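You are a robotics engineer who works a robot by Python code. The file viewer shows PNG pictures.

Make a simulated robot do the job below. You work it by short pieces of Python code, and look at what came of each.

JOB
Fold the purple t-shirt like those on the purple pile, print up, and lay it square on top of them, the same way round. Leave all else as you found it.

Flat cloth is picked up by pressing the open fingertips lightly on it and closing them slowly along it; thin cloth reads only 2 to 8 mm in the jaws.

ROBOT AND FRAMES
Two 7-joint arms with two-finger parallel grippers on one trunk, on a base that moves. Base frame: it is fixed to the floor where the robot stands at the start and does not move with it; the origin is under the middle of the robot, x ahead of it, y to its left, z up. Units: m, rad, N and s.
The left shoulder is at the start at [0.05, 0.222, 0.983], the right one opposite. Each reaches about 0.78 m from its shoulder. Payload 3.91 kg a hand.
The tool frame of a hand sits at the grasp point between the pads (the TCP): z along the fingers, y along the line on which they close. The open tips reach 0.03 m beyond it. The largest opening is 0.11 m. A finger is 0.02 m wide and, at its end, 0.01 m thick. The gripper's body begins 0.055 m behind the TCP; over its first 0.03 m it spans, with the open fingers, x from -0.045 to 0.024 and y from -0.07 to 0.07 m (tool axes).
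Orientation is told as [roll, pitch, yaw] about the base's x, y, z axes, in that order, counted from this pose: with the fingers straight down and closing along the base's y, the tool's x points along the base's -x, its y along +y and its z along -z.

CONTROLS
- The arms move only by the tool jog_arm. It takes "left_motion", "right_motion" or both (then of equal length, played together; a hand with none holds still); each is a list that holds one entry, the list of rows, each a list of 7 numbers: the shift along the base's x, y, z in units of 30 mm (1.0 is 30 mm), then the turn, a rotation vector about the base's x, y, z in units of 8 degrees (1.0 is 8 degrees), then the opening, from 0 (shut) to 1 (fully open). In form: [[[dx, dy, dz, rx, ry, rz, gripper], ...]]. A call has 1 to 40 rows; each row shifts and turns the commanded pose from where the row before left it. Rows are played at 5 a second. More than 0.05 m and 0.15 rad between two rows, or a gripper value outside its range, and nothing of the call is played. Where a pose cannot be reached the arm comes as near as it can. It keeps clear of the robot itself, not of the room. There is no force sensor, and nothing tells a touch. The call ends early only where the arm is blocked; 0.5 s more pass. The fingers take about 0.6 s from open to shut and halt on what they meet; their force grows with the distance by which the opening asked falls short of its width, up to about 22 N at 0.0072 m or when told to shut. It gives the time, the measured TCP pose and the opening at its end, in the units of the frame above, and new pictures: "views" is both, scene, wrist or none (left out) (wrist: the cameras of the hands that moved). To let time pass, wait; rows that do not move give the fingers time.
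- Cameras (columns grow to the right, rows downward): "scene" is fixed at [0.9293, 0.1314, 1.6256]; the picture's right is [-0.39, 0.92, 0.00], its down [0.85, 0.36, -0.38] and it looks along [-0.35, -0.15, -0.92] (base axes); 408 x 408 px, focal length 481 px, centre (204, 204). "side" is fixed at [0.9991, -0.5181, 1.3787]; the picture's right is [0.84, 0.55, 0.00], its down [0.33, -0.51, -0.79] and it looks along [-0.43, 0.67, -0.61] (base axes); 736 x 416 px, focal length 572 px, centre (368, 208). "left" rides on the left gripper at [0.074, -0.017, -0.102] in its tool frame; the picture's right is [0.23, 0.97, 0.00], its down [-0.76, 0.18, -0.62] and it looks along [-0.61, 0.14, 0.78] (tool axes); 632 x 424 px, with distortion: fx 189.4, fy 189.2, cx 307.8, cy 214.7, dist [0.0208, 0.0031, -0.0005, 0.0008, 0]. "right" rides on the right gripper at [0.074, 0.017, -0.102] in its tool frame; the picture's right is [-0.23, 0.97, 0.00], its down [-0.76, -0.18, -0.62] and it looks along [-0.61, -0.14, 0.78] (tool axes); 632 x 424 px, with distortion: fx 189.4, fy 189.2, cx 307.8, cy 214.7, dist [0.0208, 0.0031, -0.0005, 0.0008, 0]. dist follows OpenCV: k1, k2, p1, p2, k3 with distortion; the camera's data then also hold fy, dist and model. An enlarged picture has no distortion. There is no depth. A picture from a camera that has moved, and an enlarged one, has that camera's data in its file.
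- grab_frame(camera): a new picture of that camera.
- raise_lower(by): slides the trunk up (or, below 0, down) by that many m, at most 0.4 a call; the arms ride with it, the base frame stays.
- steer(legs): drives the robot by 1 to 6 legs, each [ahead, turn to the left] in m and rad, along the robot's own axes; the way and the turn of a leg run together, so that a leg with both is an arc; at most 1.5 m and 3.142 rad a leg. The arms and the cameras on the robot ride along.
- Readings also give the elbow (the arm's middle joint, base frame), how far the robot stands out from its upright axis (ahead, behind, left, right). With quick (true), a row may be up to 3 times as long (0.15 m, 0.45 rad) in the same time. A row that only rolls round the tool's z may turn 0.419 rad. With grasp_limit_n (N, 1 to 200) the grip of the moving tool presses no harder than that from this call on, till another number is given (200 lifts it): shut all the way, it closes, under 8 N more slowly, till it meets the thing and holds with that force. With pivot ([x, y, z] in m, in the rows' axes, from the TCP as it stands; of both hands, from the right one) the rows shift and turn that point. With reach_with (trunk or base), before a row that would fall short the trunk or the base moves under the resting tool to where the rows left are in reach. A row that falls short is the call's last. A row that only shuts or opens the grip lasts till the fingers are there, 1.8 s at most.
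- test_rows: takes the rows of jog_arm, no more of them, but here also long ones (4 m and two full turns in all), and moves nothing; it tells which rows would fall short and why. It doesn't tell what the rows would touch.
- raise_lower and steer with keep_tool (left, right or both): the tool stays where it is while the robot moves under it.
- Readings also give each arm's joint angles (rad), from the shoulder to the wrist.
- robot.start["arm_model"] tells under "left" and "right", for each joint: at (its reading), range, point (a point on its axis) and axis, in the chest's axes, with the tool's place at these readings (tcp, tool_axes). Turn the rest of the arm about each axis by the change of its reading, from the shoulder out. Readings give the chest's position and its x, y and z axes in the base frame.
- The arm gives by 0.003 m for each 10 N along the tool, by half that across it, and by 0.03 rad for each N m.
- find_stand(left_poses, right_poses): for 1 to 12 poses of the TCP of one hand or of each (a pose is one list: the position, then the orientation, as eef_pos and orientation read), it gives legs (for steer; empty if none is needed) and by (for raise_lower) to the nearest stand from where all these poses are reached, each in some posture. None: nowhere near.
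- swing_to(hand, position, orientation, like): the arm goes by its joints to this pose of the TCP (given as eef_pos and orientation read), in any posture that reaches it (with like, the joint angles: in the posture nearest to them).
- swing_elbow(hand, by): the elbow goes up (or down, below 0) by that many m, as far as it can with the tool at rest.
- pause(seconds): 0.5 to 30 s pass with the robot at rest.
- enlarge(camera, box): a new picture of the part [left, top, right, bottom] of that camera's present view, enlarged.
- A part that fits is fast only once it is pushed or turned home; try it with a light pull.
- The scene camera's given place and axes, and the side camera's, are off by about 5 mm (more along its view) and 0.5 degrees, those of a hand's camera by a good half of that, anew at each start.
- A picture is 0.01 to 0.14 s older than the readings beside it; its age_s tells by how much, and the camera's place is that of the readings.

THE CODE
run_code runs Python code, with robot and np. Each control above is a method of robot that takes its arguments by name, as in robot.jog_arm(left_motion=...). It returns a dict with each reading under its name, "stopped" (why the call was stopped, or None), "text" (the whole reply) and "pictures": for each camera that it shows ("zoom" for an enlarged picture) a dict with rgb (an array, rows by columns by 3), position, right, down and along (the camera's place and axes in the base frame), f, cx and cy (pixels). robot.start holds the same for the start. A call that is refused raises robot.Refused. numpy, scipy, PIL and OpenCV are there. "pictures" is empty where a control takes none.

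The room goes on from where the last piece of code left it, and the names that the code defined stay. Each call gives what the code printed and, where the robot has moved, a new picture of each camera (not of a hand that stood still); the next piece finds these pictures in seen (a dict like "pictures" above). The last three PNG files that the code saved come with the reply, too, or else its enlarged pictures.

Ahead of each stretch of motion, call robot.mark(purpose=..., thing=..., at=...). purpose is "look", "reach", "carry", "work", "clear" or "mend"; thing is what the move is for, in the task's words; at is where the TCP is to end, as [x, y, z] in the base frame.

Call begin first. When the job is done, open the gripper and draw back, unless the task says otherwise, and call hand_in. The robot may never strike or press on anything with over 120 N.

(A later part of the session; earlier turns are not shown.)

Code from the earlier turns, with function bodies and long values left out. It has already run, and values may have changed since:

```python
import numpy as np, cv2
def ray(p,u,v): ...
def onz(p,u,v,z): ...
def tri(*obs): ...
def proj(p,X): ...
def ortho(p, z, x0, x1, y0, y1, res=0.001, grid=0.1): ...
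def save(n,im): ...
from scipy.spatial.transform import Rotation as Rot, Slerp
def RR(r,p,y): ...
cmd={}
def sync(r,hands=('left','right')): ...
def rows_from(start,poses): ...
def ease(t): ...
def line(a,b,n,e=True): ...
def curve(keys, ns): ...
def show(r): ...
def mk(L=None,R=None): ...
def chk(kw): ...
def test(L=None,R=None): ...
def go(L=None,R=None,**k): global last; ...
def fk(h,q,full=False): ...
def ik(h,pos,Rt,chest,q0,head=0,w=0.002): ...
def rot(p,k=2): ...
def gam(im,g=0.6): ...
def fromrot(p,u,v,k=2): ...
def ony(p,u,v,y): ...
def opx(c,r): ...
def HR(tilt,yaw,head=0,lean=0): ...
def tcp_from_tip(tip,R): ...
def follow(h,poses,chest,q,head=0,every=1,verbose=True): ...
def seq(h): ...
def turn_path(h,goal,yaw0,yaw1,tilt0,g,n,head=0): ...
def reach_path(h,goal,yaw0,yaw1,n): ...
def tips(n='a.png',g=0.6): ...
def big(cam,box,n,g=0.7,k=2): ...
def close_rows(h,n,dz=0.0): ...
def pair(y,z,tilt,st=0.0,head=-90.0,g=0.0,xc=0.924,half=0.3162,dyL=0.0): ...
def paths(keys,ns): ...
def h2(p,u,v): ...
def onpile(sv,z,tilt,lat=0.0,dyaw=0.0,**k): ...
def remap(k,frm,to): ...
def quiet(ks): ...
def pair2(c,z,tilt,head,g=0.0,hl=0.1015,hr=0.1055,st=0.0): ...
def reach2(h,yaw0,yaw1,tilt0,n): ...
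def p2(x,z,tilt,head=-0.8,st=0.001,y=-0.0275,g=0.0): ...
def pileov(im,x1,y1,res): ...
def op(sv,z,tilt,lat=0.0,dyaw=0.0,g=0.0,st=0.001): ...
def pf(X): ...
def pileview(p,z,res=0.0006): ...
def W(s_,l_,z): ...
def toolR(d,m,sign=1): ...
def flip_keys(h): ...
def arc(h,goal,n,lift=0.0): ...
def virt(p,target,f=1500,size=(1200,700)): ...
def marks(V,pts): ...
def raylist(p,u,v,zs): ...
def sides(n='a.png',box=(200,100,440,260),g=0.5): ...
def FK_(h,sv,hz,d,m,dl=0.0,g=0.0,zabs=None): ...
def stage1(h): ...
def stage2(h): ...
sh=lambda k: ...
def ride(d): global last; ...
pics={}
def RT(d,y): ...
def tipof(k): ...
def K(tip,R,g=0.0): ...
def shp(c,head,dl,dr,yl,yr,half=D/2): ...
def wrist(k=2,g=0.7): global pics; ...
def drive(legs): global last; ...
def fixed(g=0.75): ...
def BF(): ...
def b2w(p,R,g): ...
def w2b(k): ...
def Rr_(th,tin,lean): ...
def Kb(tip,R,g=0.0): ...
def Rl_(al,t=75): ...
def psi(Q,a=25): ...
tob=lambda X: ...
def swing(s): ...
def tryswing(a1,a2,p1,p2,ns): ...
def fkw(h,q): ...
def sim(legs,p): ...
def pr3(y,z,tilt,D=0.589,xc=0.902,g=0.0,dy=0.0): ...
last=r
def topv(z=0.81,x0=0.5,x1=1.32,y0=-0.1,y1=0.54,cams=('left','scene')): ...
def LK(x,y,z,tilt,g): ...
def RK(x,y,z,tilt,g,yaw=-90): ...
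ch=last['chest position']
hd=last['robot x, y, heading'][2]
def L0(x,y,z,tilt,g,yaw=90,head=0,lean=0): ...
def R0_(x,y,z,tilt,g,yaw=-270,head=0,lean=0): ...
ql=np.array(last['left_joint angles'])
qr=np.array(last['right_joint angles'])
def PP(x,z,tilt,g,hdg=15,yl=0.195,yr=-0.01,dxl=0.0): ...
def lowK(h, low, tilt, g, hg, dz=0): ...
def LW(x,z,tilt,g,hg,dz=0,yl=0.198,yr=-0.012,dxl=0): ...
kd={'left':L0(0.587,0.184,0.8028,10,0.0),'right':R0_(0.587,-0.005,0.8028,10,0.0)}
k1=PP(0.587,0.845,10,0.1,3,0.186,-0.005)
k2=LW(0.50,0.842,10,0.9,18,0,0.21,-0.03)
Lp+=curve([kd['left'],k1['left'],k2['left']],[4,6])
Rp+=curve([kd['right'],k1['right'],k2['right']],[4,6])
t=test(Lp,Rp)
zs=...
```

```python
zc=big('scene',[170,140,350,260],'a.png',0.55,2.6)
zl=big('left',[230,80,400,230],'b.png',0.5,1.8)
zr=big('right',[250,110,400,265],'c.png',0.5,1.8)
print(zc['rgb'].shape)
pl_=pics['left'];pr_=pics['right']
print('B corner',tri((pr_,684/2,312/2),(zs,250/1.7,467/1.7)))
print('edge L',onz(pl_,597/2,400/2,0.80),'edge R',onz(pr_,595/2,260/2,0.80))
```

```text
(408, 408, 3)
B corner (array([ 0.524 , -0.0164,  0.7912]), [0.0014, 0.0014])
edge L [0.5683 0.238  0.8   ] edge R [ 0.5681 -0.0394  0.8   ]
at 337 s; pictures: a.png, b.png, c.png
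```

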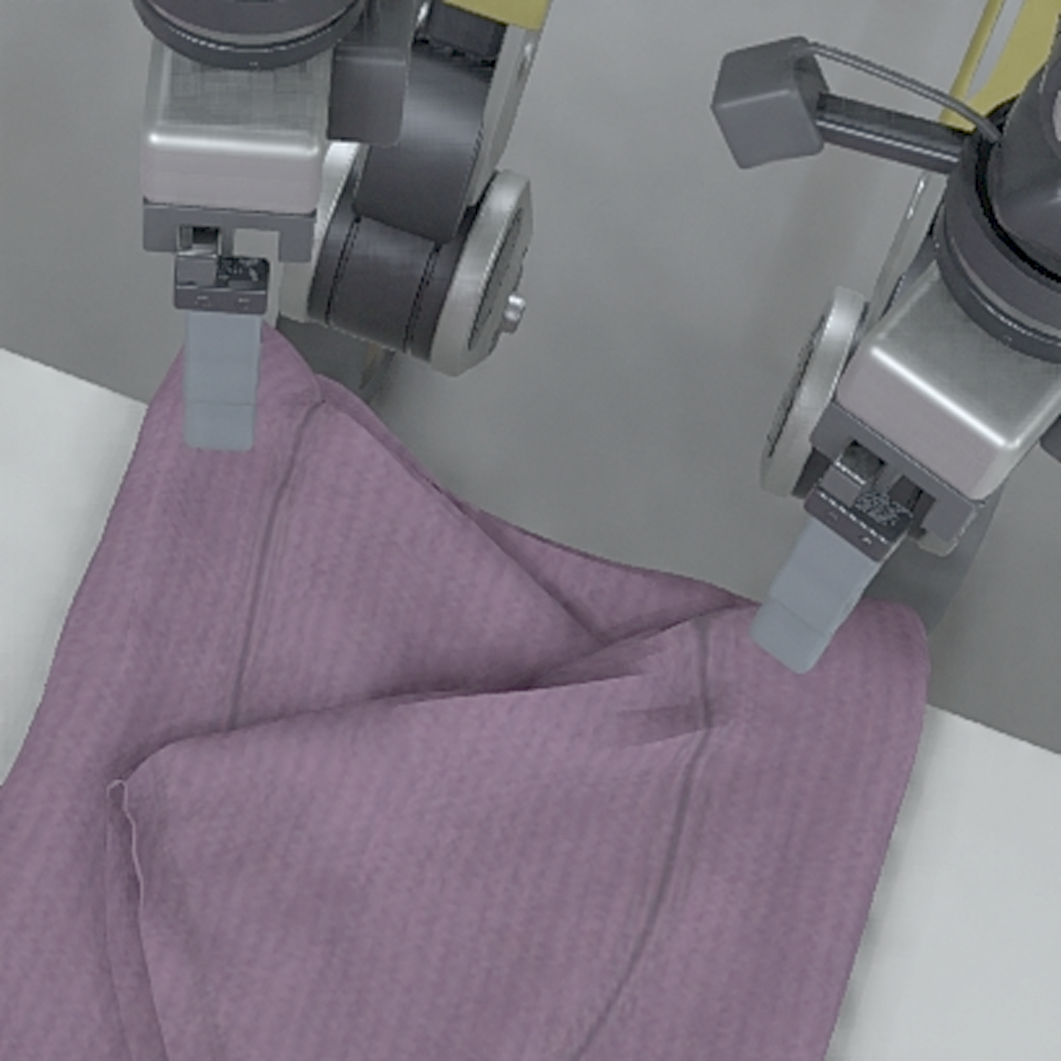

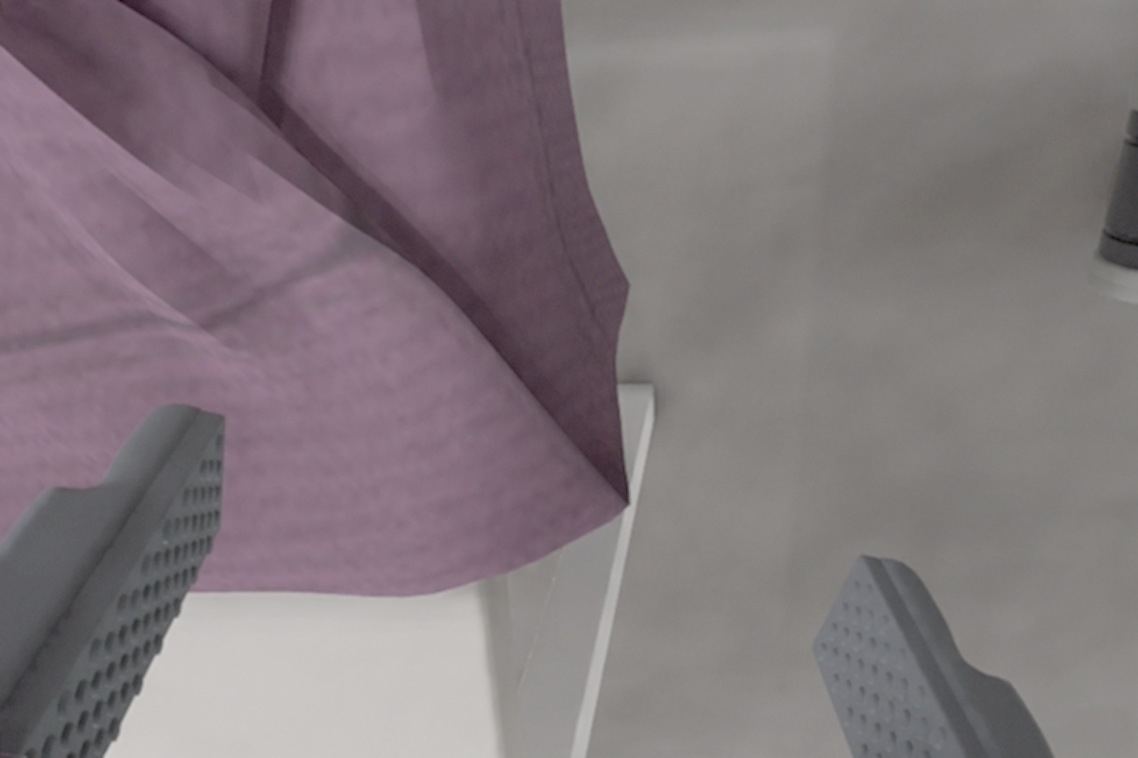

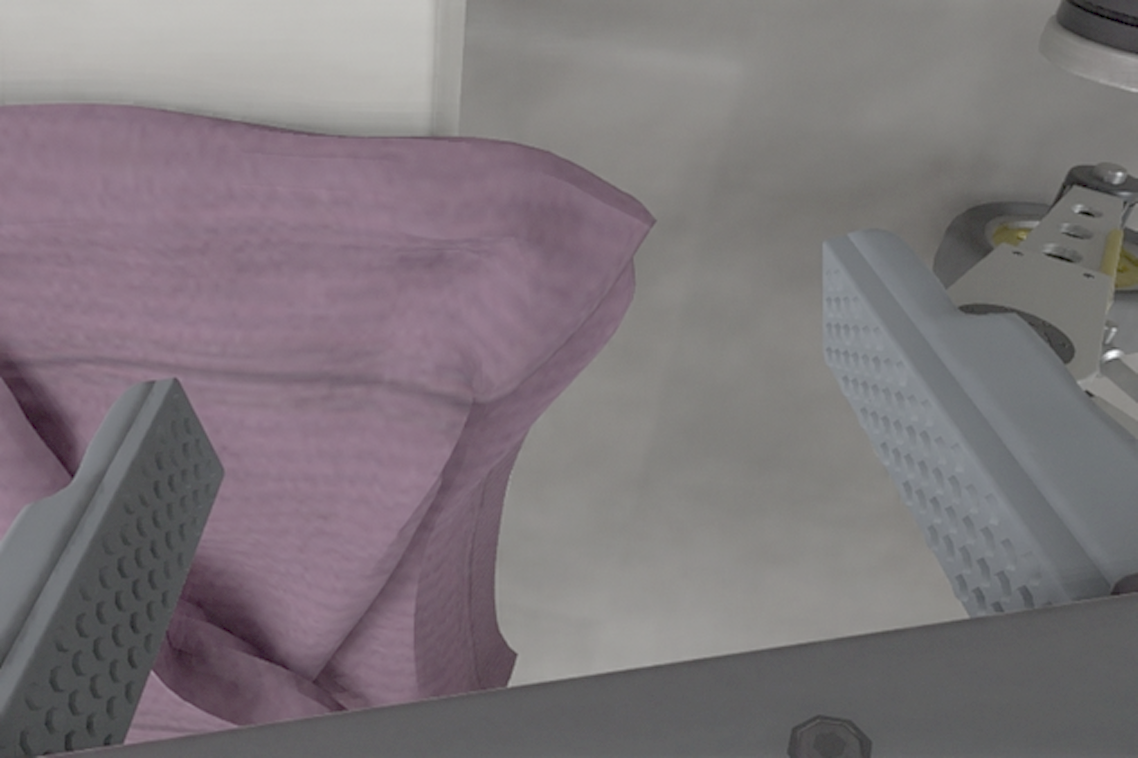

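```python
print('A collar tip',tri((zl,628/1.8,287/1.8),(zr,515/1.8,655/1.8)))
print('A corner',tri((zl,628/1.8,503/1.8),(zc,895/2.6,603/2.6)),tri((zl,628/1.8,503/1.8),(zs,607/1.7,205/1.7)))
print('A shoulder pt',tri((zl,355/1.8,235/1.8),(zc,700/2.6,620/2.6)))
print('B shoulder pt',tri((zr,475/1.8,398/1.8),(zc,322/2.6,402/2.6),(zs,368/1.7,405/1.7)))
for z in (0.81,0.80,0.79,0.78,0.77): print(z,onz(zl,628/1.8,503/1.8,z).round(3),onz(zr,632/1.8,290/1.8,z).round(3))
print('A side',onz(zl,420/1.8,597/1.8,0.812).round(3),onz(zc,928/2.6,680/2.6,0.812).round(3),'B side',onz(zr,500/1.8,140/1.8,0.81).round(3),onz(zc,150/2.6,405/2.6,0.81).round(3))
print('edge',onz(zr,462/1.8,60/1.8,0.785).round(4),onz(zr,432/1.8,60/1.8,0.80).round(4))
```

```text
A collar tip (array([0.5395, 0.1843, 0.741 ]), [0.0007, 0.0007])
A corner (array([0.5381, 0.2082, 0.7984]), [0.0055, 0.0055]) (array([0.5361, 0.2201, 0.7813]), [0.0016, 0.0016])
A shoulder pt (array([0.5784, 0.1523, 0.8171]), [0.0035, 0.0035])
B shoulder pt (array([0.5553, 0.0158, 0.8146]), [0.0017, 0.0016, 0.0024])
0.81 [0.534 0.208 0.81 ] [ 0.525 -0.012  0.81 ]
0.8 [0.535 0.213 0.8  ] [ 0.525 -0.007  0.8  ]
0.79 [0.536 0.217 0.79 ] [ 0.525 -0.002  0.79 ]
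0.78 [0.537 0.222 0.78 ] [0.524 0.003 0.78 ]
0.77 [0.538 0.227 0.77 ] [0.524 0.009 0.77 ]
A side [0.579 0.229 0.812] [0.568 0.22  0.812] B side [ 0.554 -0.037  0.81 ] [ 0.575 -0.037  0.81 ]
edge [ 0.566 -0.042  0.785] [ 0.5689 -0.0456  0.8   ]
at 337 s; pictures: none, as the robot has not moved
```

```python
def LW2(l,r_,tilt,g,hg): return {'left':lowK('left',l,tilt,g,hg),'right':lowK('right',r_,tilt,g,hg)}
tl,hg=46,44
ks=[LW2([0.515,0.25,0.79],[0.505,-0.07,0.79],28,1.0,36),
    LW2([0.548,0.25,0.757],[0.545,-0.062,0.757],tl,1.0,hg),
    LW2([0.553,0.205,0.756],[0.552,-0.014,0.756],tl,1.0,hg)]
ks2=[LW2([0.553,0.204,0.809],[0.552,-0.013,0.809],tl,0.8,hg),LW2([0.564,0.195,0.813],[0.560,-0.006,0.813],tl,0.5,hg),LW2([0.564,0.195,0.813],[0.560,-0.006,0.813],tl,0.0,hg)]
Lp,Rp=paths(ks+ks2,[8,7,6,7,4,6]);t=test(Lp,Rp)
if 'every row' in t['text']:
    Lp,Rp=paths(ks,[8,7,6])
    robot.mark(purpose='reach',thing='purple t-shirt (shoulders)',at=[float(v) for v in ks2[-1]['left'][0]])
    r=go(Lp,Rp)
    for h in cmd: print(h,(cmd[h][0]-np.array(r[h+'_eef_pos'])).round(4))
    zs=big('side',[250,130,470,320],'b.png',0.6,1.7);wrist()
```

```text
left_motion 38 max step 0.0109 max turn 0.055
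right_motion 38 max step 0.0116 max turn 0.055
every row is in reach
t 341.7 stopped None
left [0.563, 0.1926, 0.8167] [-45.9   0.   46.1] gap 0.109 q [1.148, 0.925, -1.799, 2.117, -2.78, 0.628, -0.606] elb [0.3783, 0.544, 1.0507]
right [0.5619, -0.0023, 0.8177] [-45.8  -0.1 133.7] gap 0.11 q [0.988, 0.946, -1.62, 2.138, -2.745, 0.691, 2.431] elb [0.3709, -0.3572, 1.0302]
base [0.1568, 0.0963, 0.01] chest [0.1571, 0.0927, 1.133] [-0.376, 0.107] [0.462, 0.293, 0.512, 0.511]
left [ 0.002   0.0009 -0.0003]
right [ 0.0021 -0.0002 -0.0013]
at 342 s; pictures: scene, right, left, side, b.png, l.png, r.png
```

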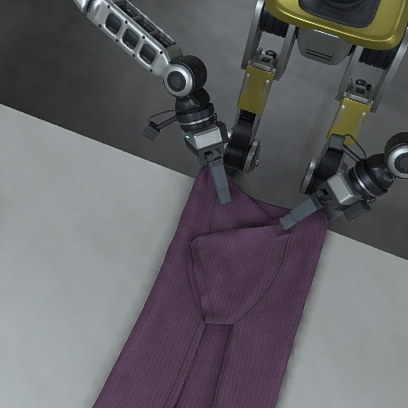

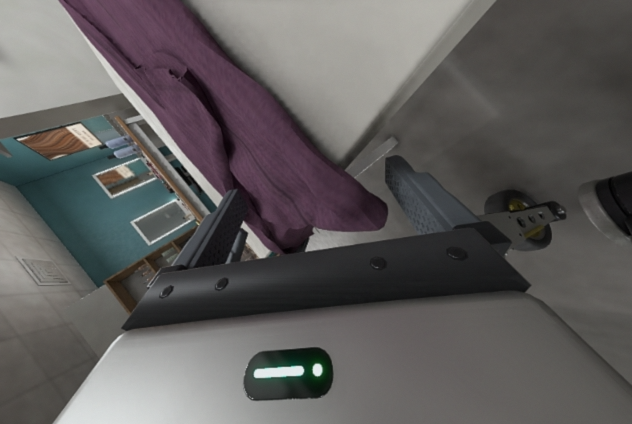

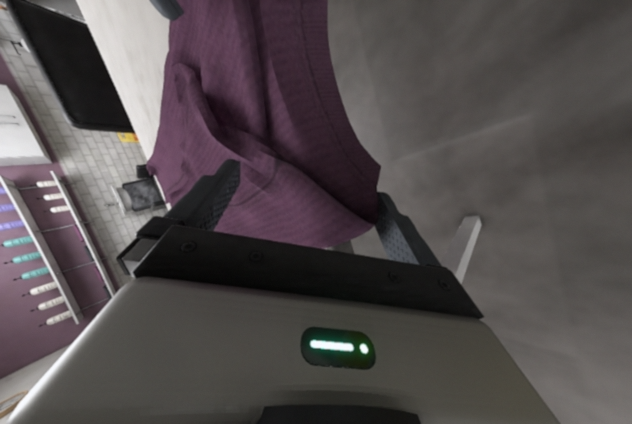

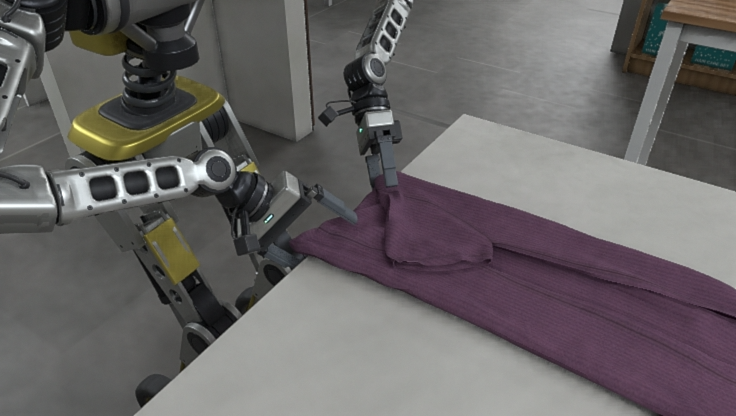

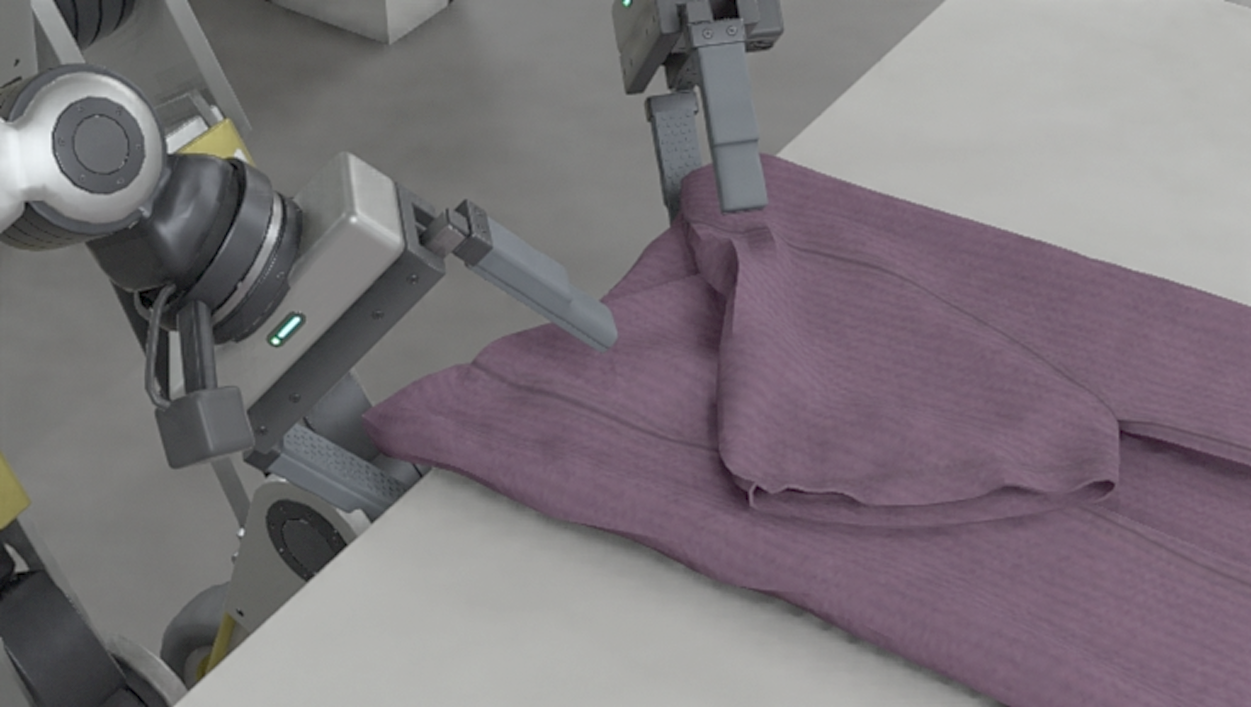

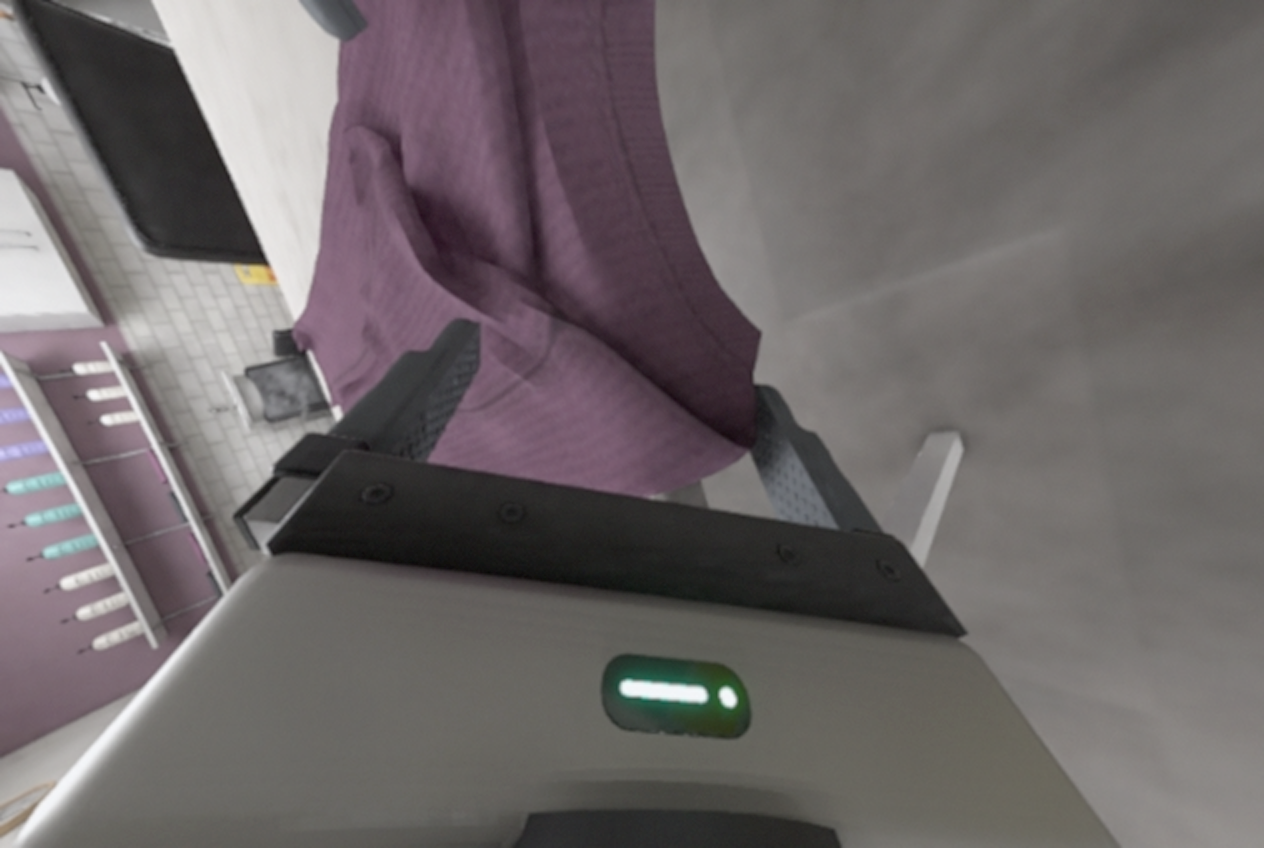

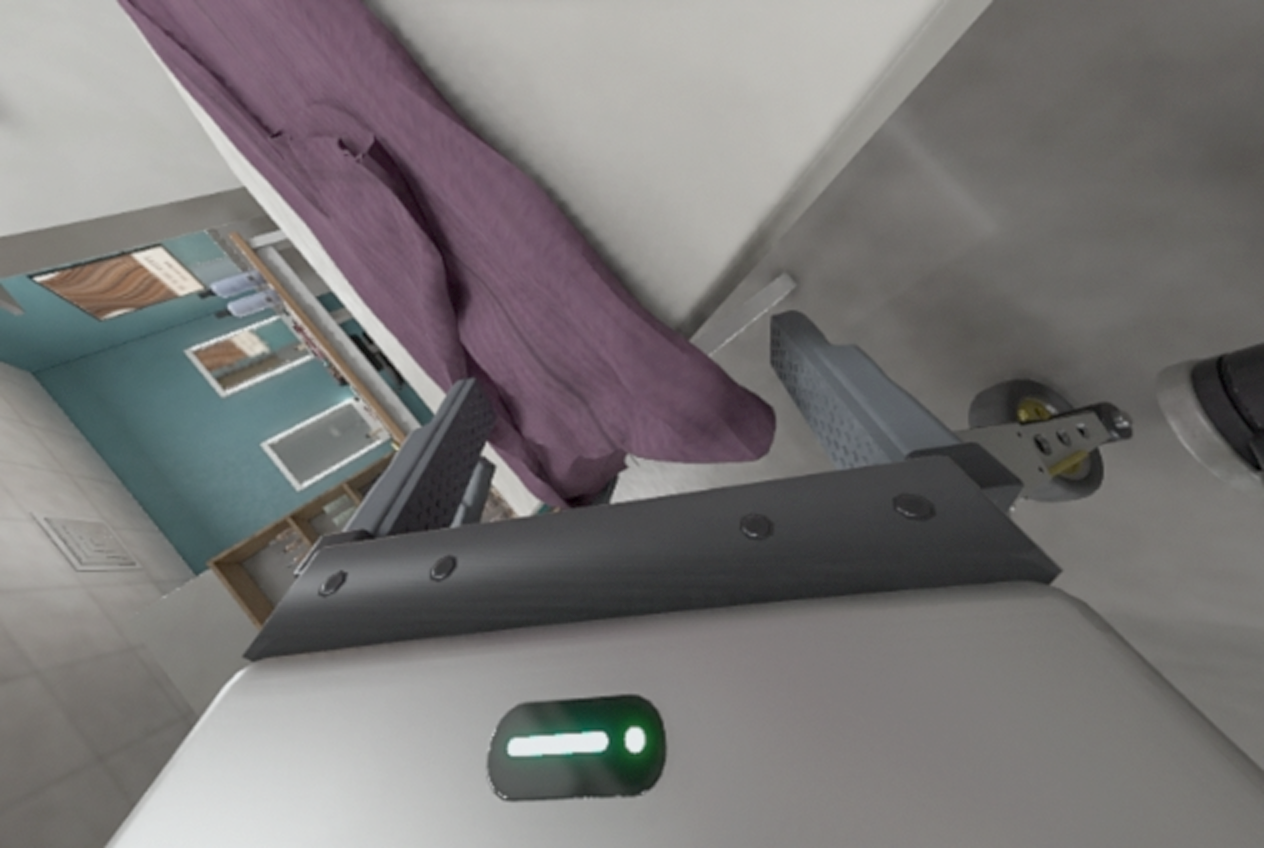

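```python
ks2=[LW2([0.553,0.200,0.785],[0.553,-0.013,0.785],tl,0.95,hg),LW2([0.554,0.200,0.810],[0.553,-0.013,0.810],tl,0.75,hg),LW2([0.565,0.193,0.813],[0.561,-0.006,0.813],tl,0.5,hg)]
Lp,Rp=paths(ks2,[4,4,4])
for g in list(np.linspace(0.5,0,8)[1:])+[0,0]:
    k=LW2([0.565,0.193,0.813],[0.561,-0.006,0.813],tl,g,hg);Lp.append(k['left']);Rp.append(k['right'])
t=test(Lp,Rp)
if 'every row' in t['text']:
    r=go(Lp,Rp)
    for h in cmd: print(h,(cmd[h][0]-np.array(r[h+'_eef_pos'])).round(4))
    zs=big('side',[250,130,470,320],'b.png',0.6,1.7);big('left',[215,90,415,260],'a.png',0.5,1.7);big('right',[215,90,415,260],'c.png',0.5,1.7)
```

```text
left_motion 21 max step 0.0079 max turn 0.0
right_motion 21 max step 0.0077 max turn 0.0
every row is in reach
t 346.3 stopped None
left [0.5486, 0.2068, 0.8351] [-46.4   0.1  46. ] gap 0.0047 q [1.154, 1.016, -1.784, 2.217, -2.763, 0.646, -0.635] elb [0.3599, 0.5619, 1.06]
right [0.5442, -0.0201, 0.8355] [-46.    0.1 134. ] gap 0.0043 q [0.998, 1.054, -1.618, 2.244, -2.73, 0.688, 2.412] elb [0.3471, -0.375, 1.0424]
base [0.1568, 0.0963, 0.01] chest [0.1571, 0.0927, 1.1328] [-0.376, 0.107] [0.42, 0.293, 0.527, 0.53]
left [ 0.0009  0.0012 -0.0013]
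right [ 0.0013 -0.0009 -0.0017]
at 346 s; pictures: scene, right, left, side, b.png, a.png, c.png
```

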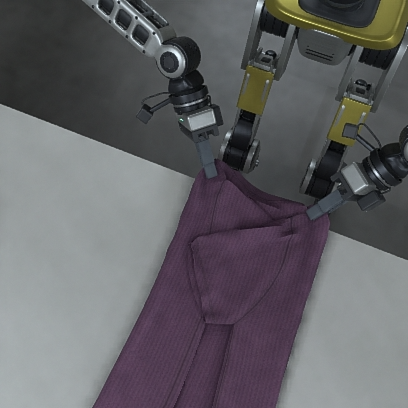

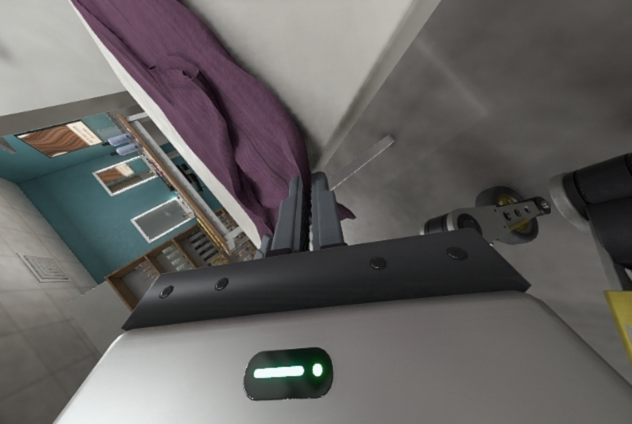

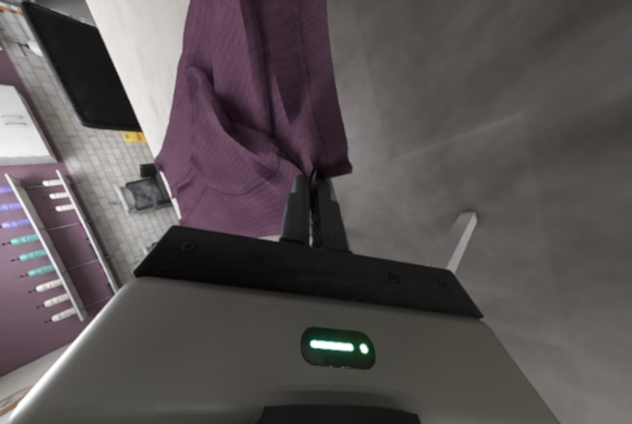

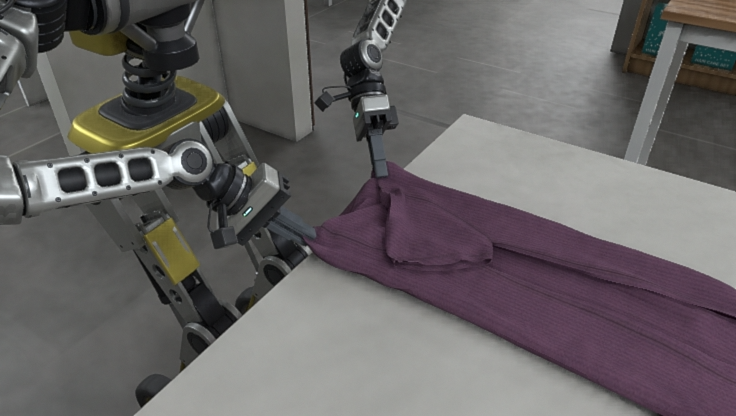

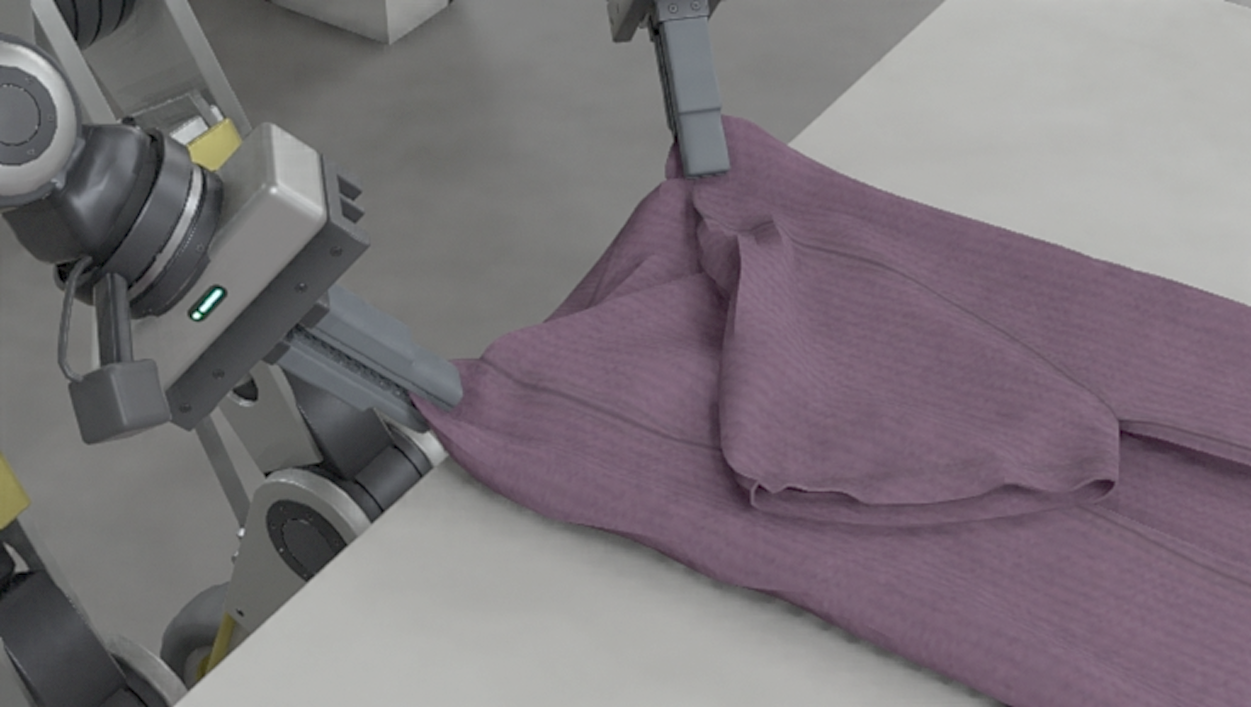

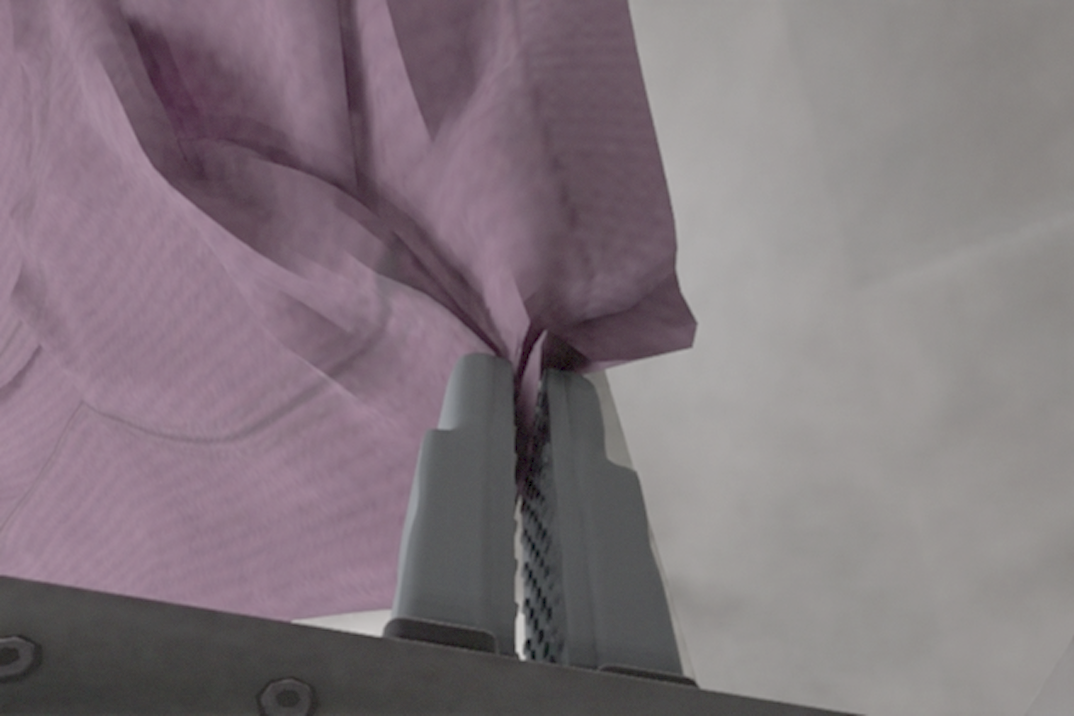

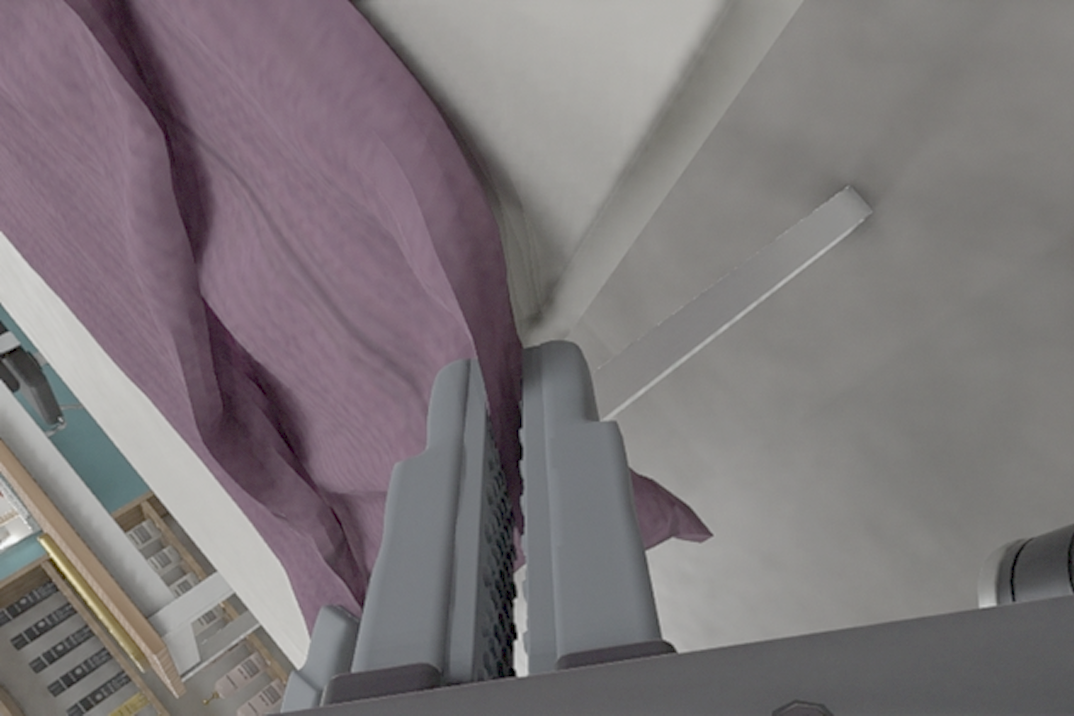

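```python
tl0,tr0=tipof(cmd['left']),tipof(cmd['right']);print(tl0,tr0)
def FR(h,th,b,az=44,head=0):
    R=HR(90-b,90,-az) if h=='left' else HR(90-b,-270,az)
    return Rot.from_euler('z',head,degrees=True)*Rot.from_euler('y',th,degrees=True)*R
def FK(x,z,th,b,g=0.0,az=44,sk=0.002,yl=0.1935,yr=-0.0065):
    return {'left':K([x+sk,yl,z],FR('left',th,b,az),g),'right':K([x-sk,yr,z],FR('right',th,b,az),g)}
ks=[FK(0.555,0.87,18,32),FK(0.535,0.97,50,16),FK(0.525,1.065,78,3,sk=0.001)]
Lp,Rp=paths(ks,[6,8,9]);t=test(Lp,Rp)
dx=0.29
ke=[FK(0.80-dx,1.065,95,-4,sk=0),FK(0.91-dx,0.95,125,-28,sk=-0.001),FK(1.015-dx,0.84,175,-70,sk=-0.002),FK(1.05-dx,0.84,175,-80,sk=-0.002,yl=0.225,yr=-0.04)]
La,Ra=paths(ks+ke,[3,3,3,5,8,8,4]);print(robot.test_rows(**mk(La,Ra))['text'])
print(ke[2]['left'][1].apply([0,0,-1]),ke[2]['left'][1].apply([0,-1,0]))
if 'every row' in t['text']:
    robot.mark(purpose='work',thing='purple t-shirt (cross fold)',at=[1.02,0.19,0.87])
    r=go(Lp,Rp);fixed();topv(0.81,cams=('scene',))
```

```text
[0.565 0.193 0.813] [ 0.561 -0.006  0.813]
left_motion 23 max step 0.0134 max turn 0.051
right_motion 23 max step 0.0135 max turn 0.051
every row is in reach
every row is in reach
[-0.1632 -0.2376 -0.9576] [ 0.7032  0.6528 -0.2818]
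t 351.5 stopped None
left [0.5221, 0.2134, 1.0861] [-13.2  42.9  78.6] gap 0.0042 q [1.868, 1.136, -1.585, 2.15, -0.984, 1.009, -0.733] elb [0.3392, 0.5793, 1.1787]
right [0.5183, -0.0279, 1.0867] [-13.3 -43.  101.5] gap 0.0042 q [1.639, 1.161, -1.312, 2.178, -1.063, 1.094, 2.482] elb [0.3463, -0.3943, 1.1495]
base [0.1568, 0.0963, 0.01] chest [0.1572, 0.0926, 1.1332] [-0.376, 0.107] [0.421, 0.293, 0.545, 0.552]
at 352 s; pictures: scene, right, left, side, sc.png, si.png, o.png
```

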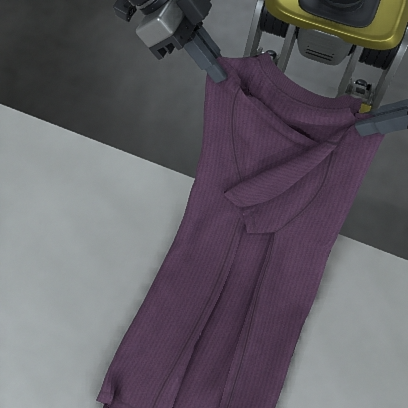

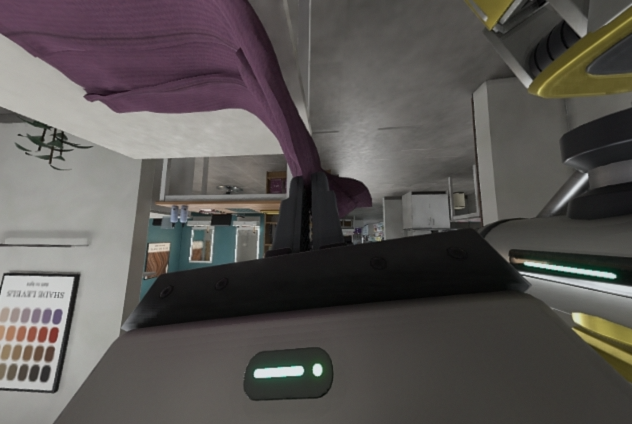

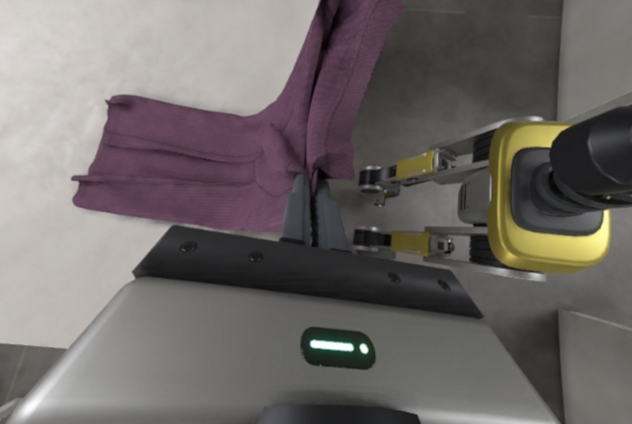

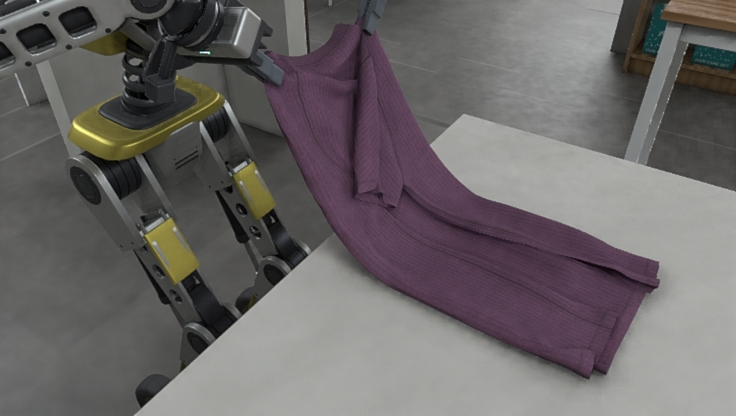

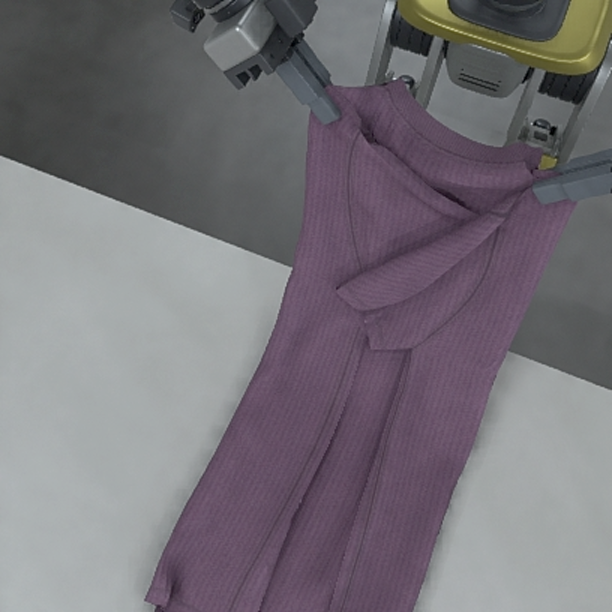

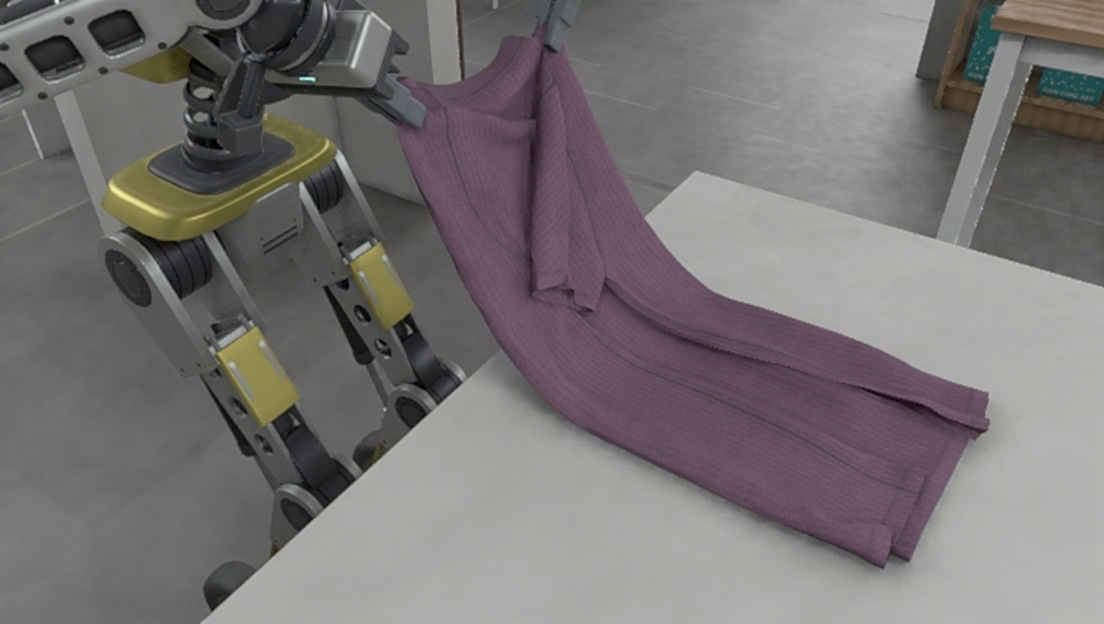

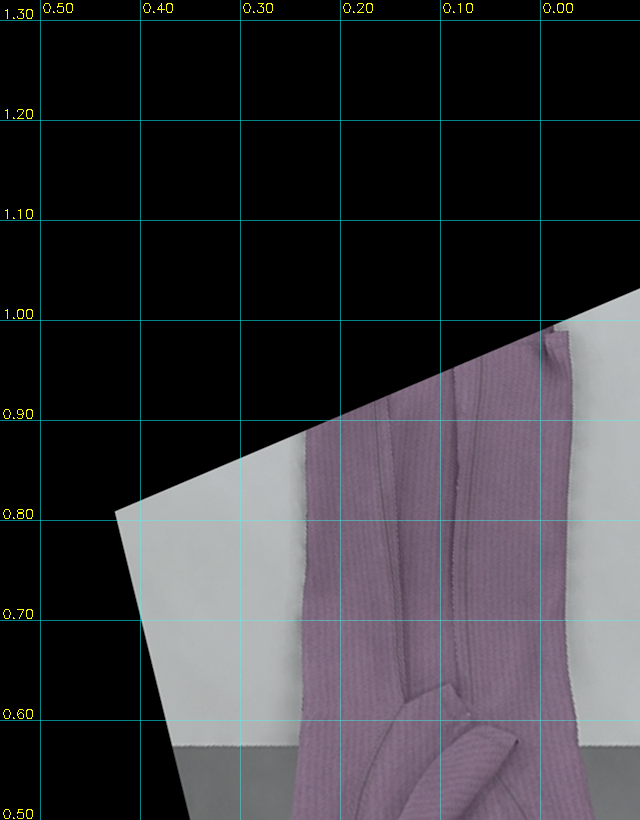

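```python
zs=big('side',[440,200,736,400],'b.png',0.6,1.5)
save('o.png',gam(ortho(zs,0.807,0.6,1.1,-0.08,0.3,0.0005,0.05),0.6))
r=drive([[0.26,0]]);ch=last['chest position'];hd=last['robot x, y, heading'][2]
zs2=big('side',[400,40,736,400],'a.png',0.6,1.6)
```

```text
t 354.2 stopped None
left [0.7827, 0.2195, 1.0874] [-13.3  43.   78.8] gap 0.0042 q [1.868, 1.134, -1.585, 2.15, -0.984, 1.009, -0.733] elb [0.5968, 0.5817, 1.1744]
right [0.7824, -0.0219, 1.0874] [-13.4 -42.9 102. ] gap 0.0042 q [1.639, 1.161, -1.312, 2.178, -1.065, 1.094, 2.482] elb [0.6145, -0.3874, 1.152]
base [0.419, 0.0978, 0.02] chest [0.419, 0.0958, 1.1339] [-0.377, 0.106] [0.421, 0.293, 0.545, 0.552]
left cmd-meas [ 0.0014 -0.     -0.001 ]
right cmd-meas [ 0.0021 -0.0003 -0.001 ]
at 355 s; pictures: scene, right, left, side, b.png, o.png, a.png
```

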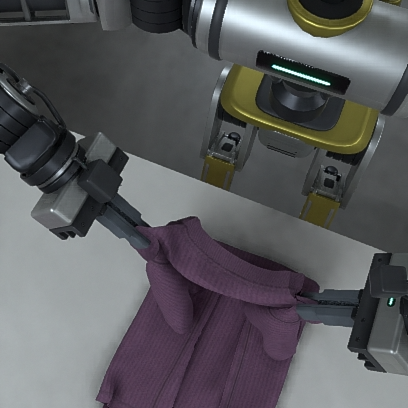

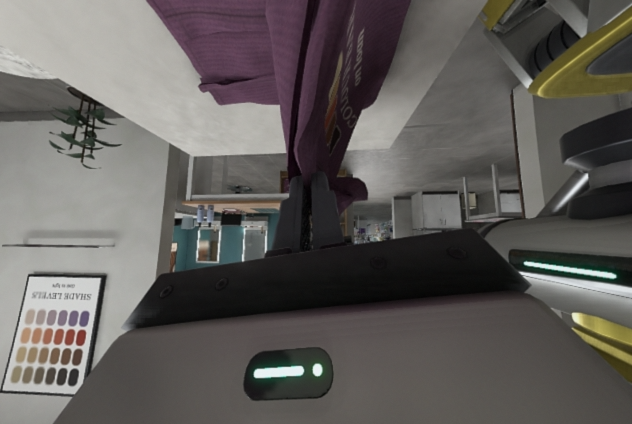

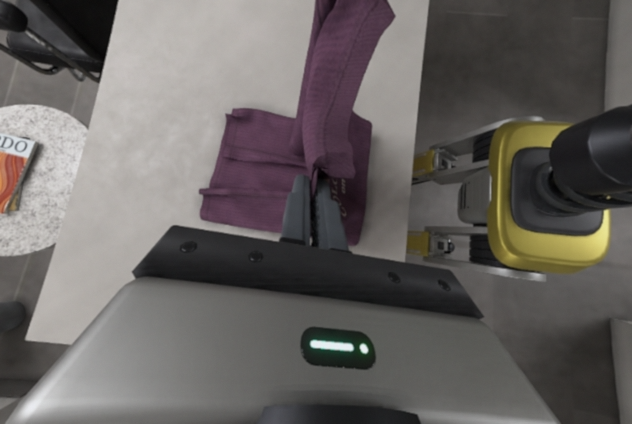

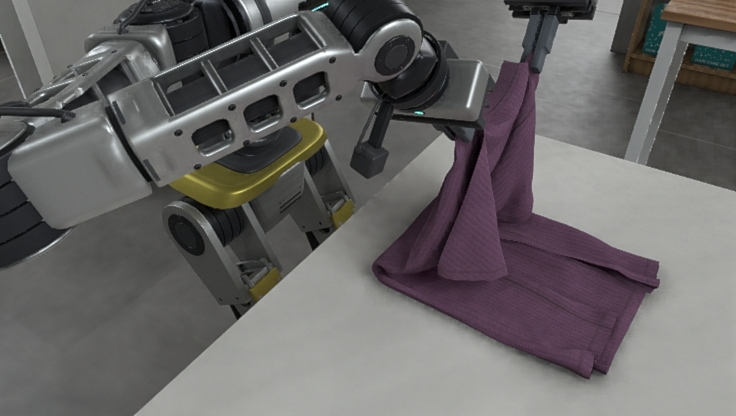

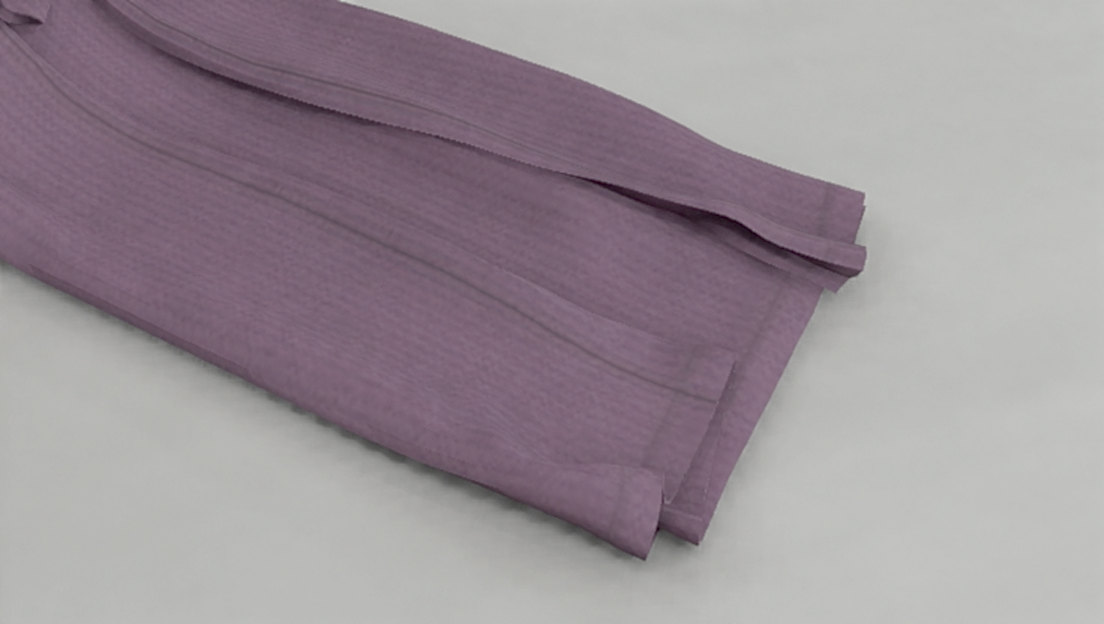

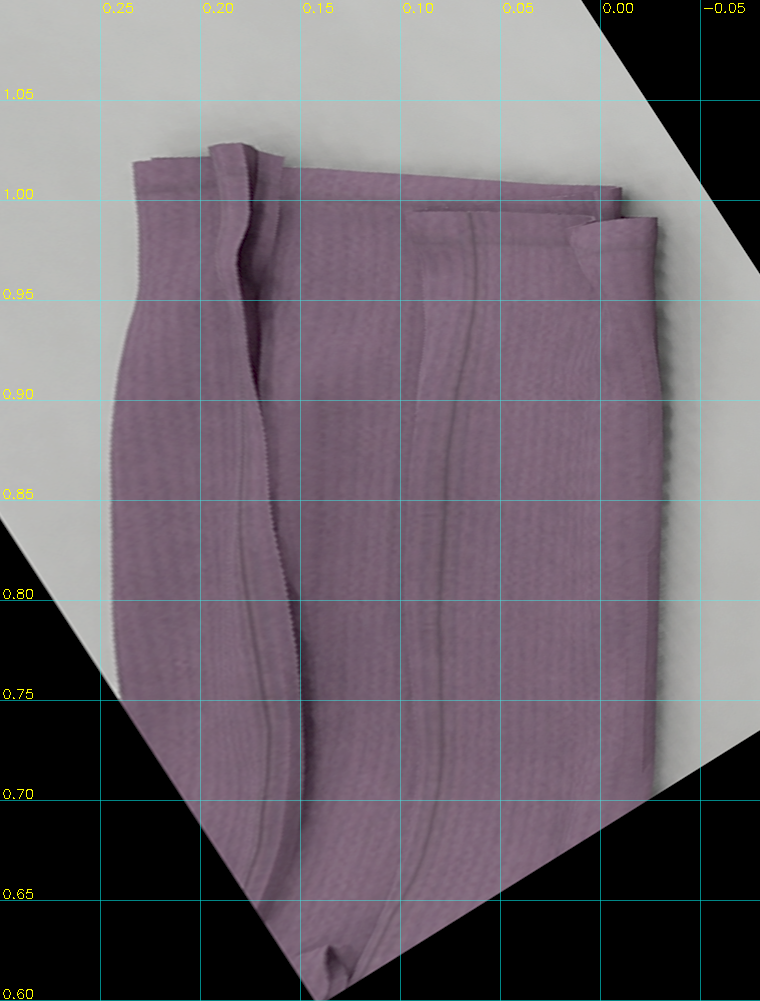

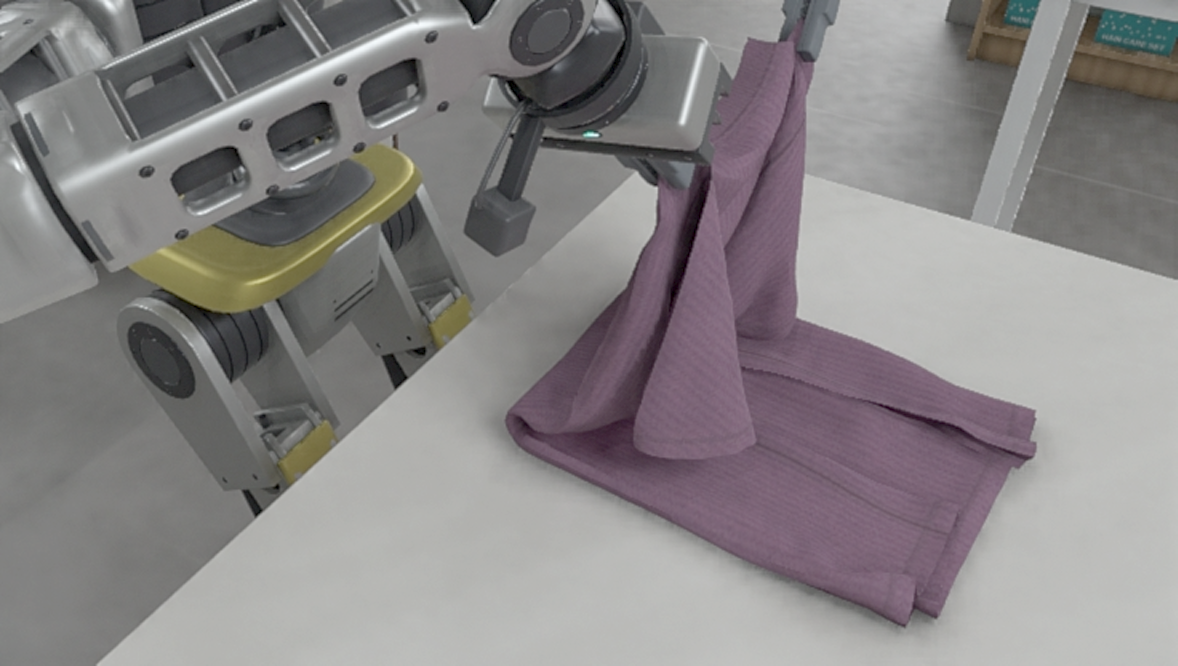

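```python
zc=big('scene',[110,190,340,408],'b.png',0.6,2.5)
zs=big('side',[360,120,560,310],'a.png',0.6,1.8)
zl=big('left',[190,40,400,260],'c.png',0.55,1.8)
print(zc['rgb'].shape,zs['rgb'].shape)
```

```text
(408, 408, 3) (416, 736, 3)
at 357 s; pictures: b.png, a.png, c.png
```

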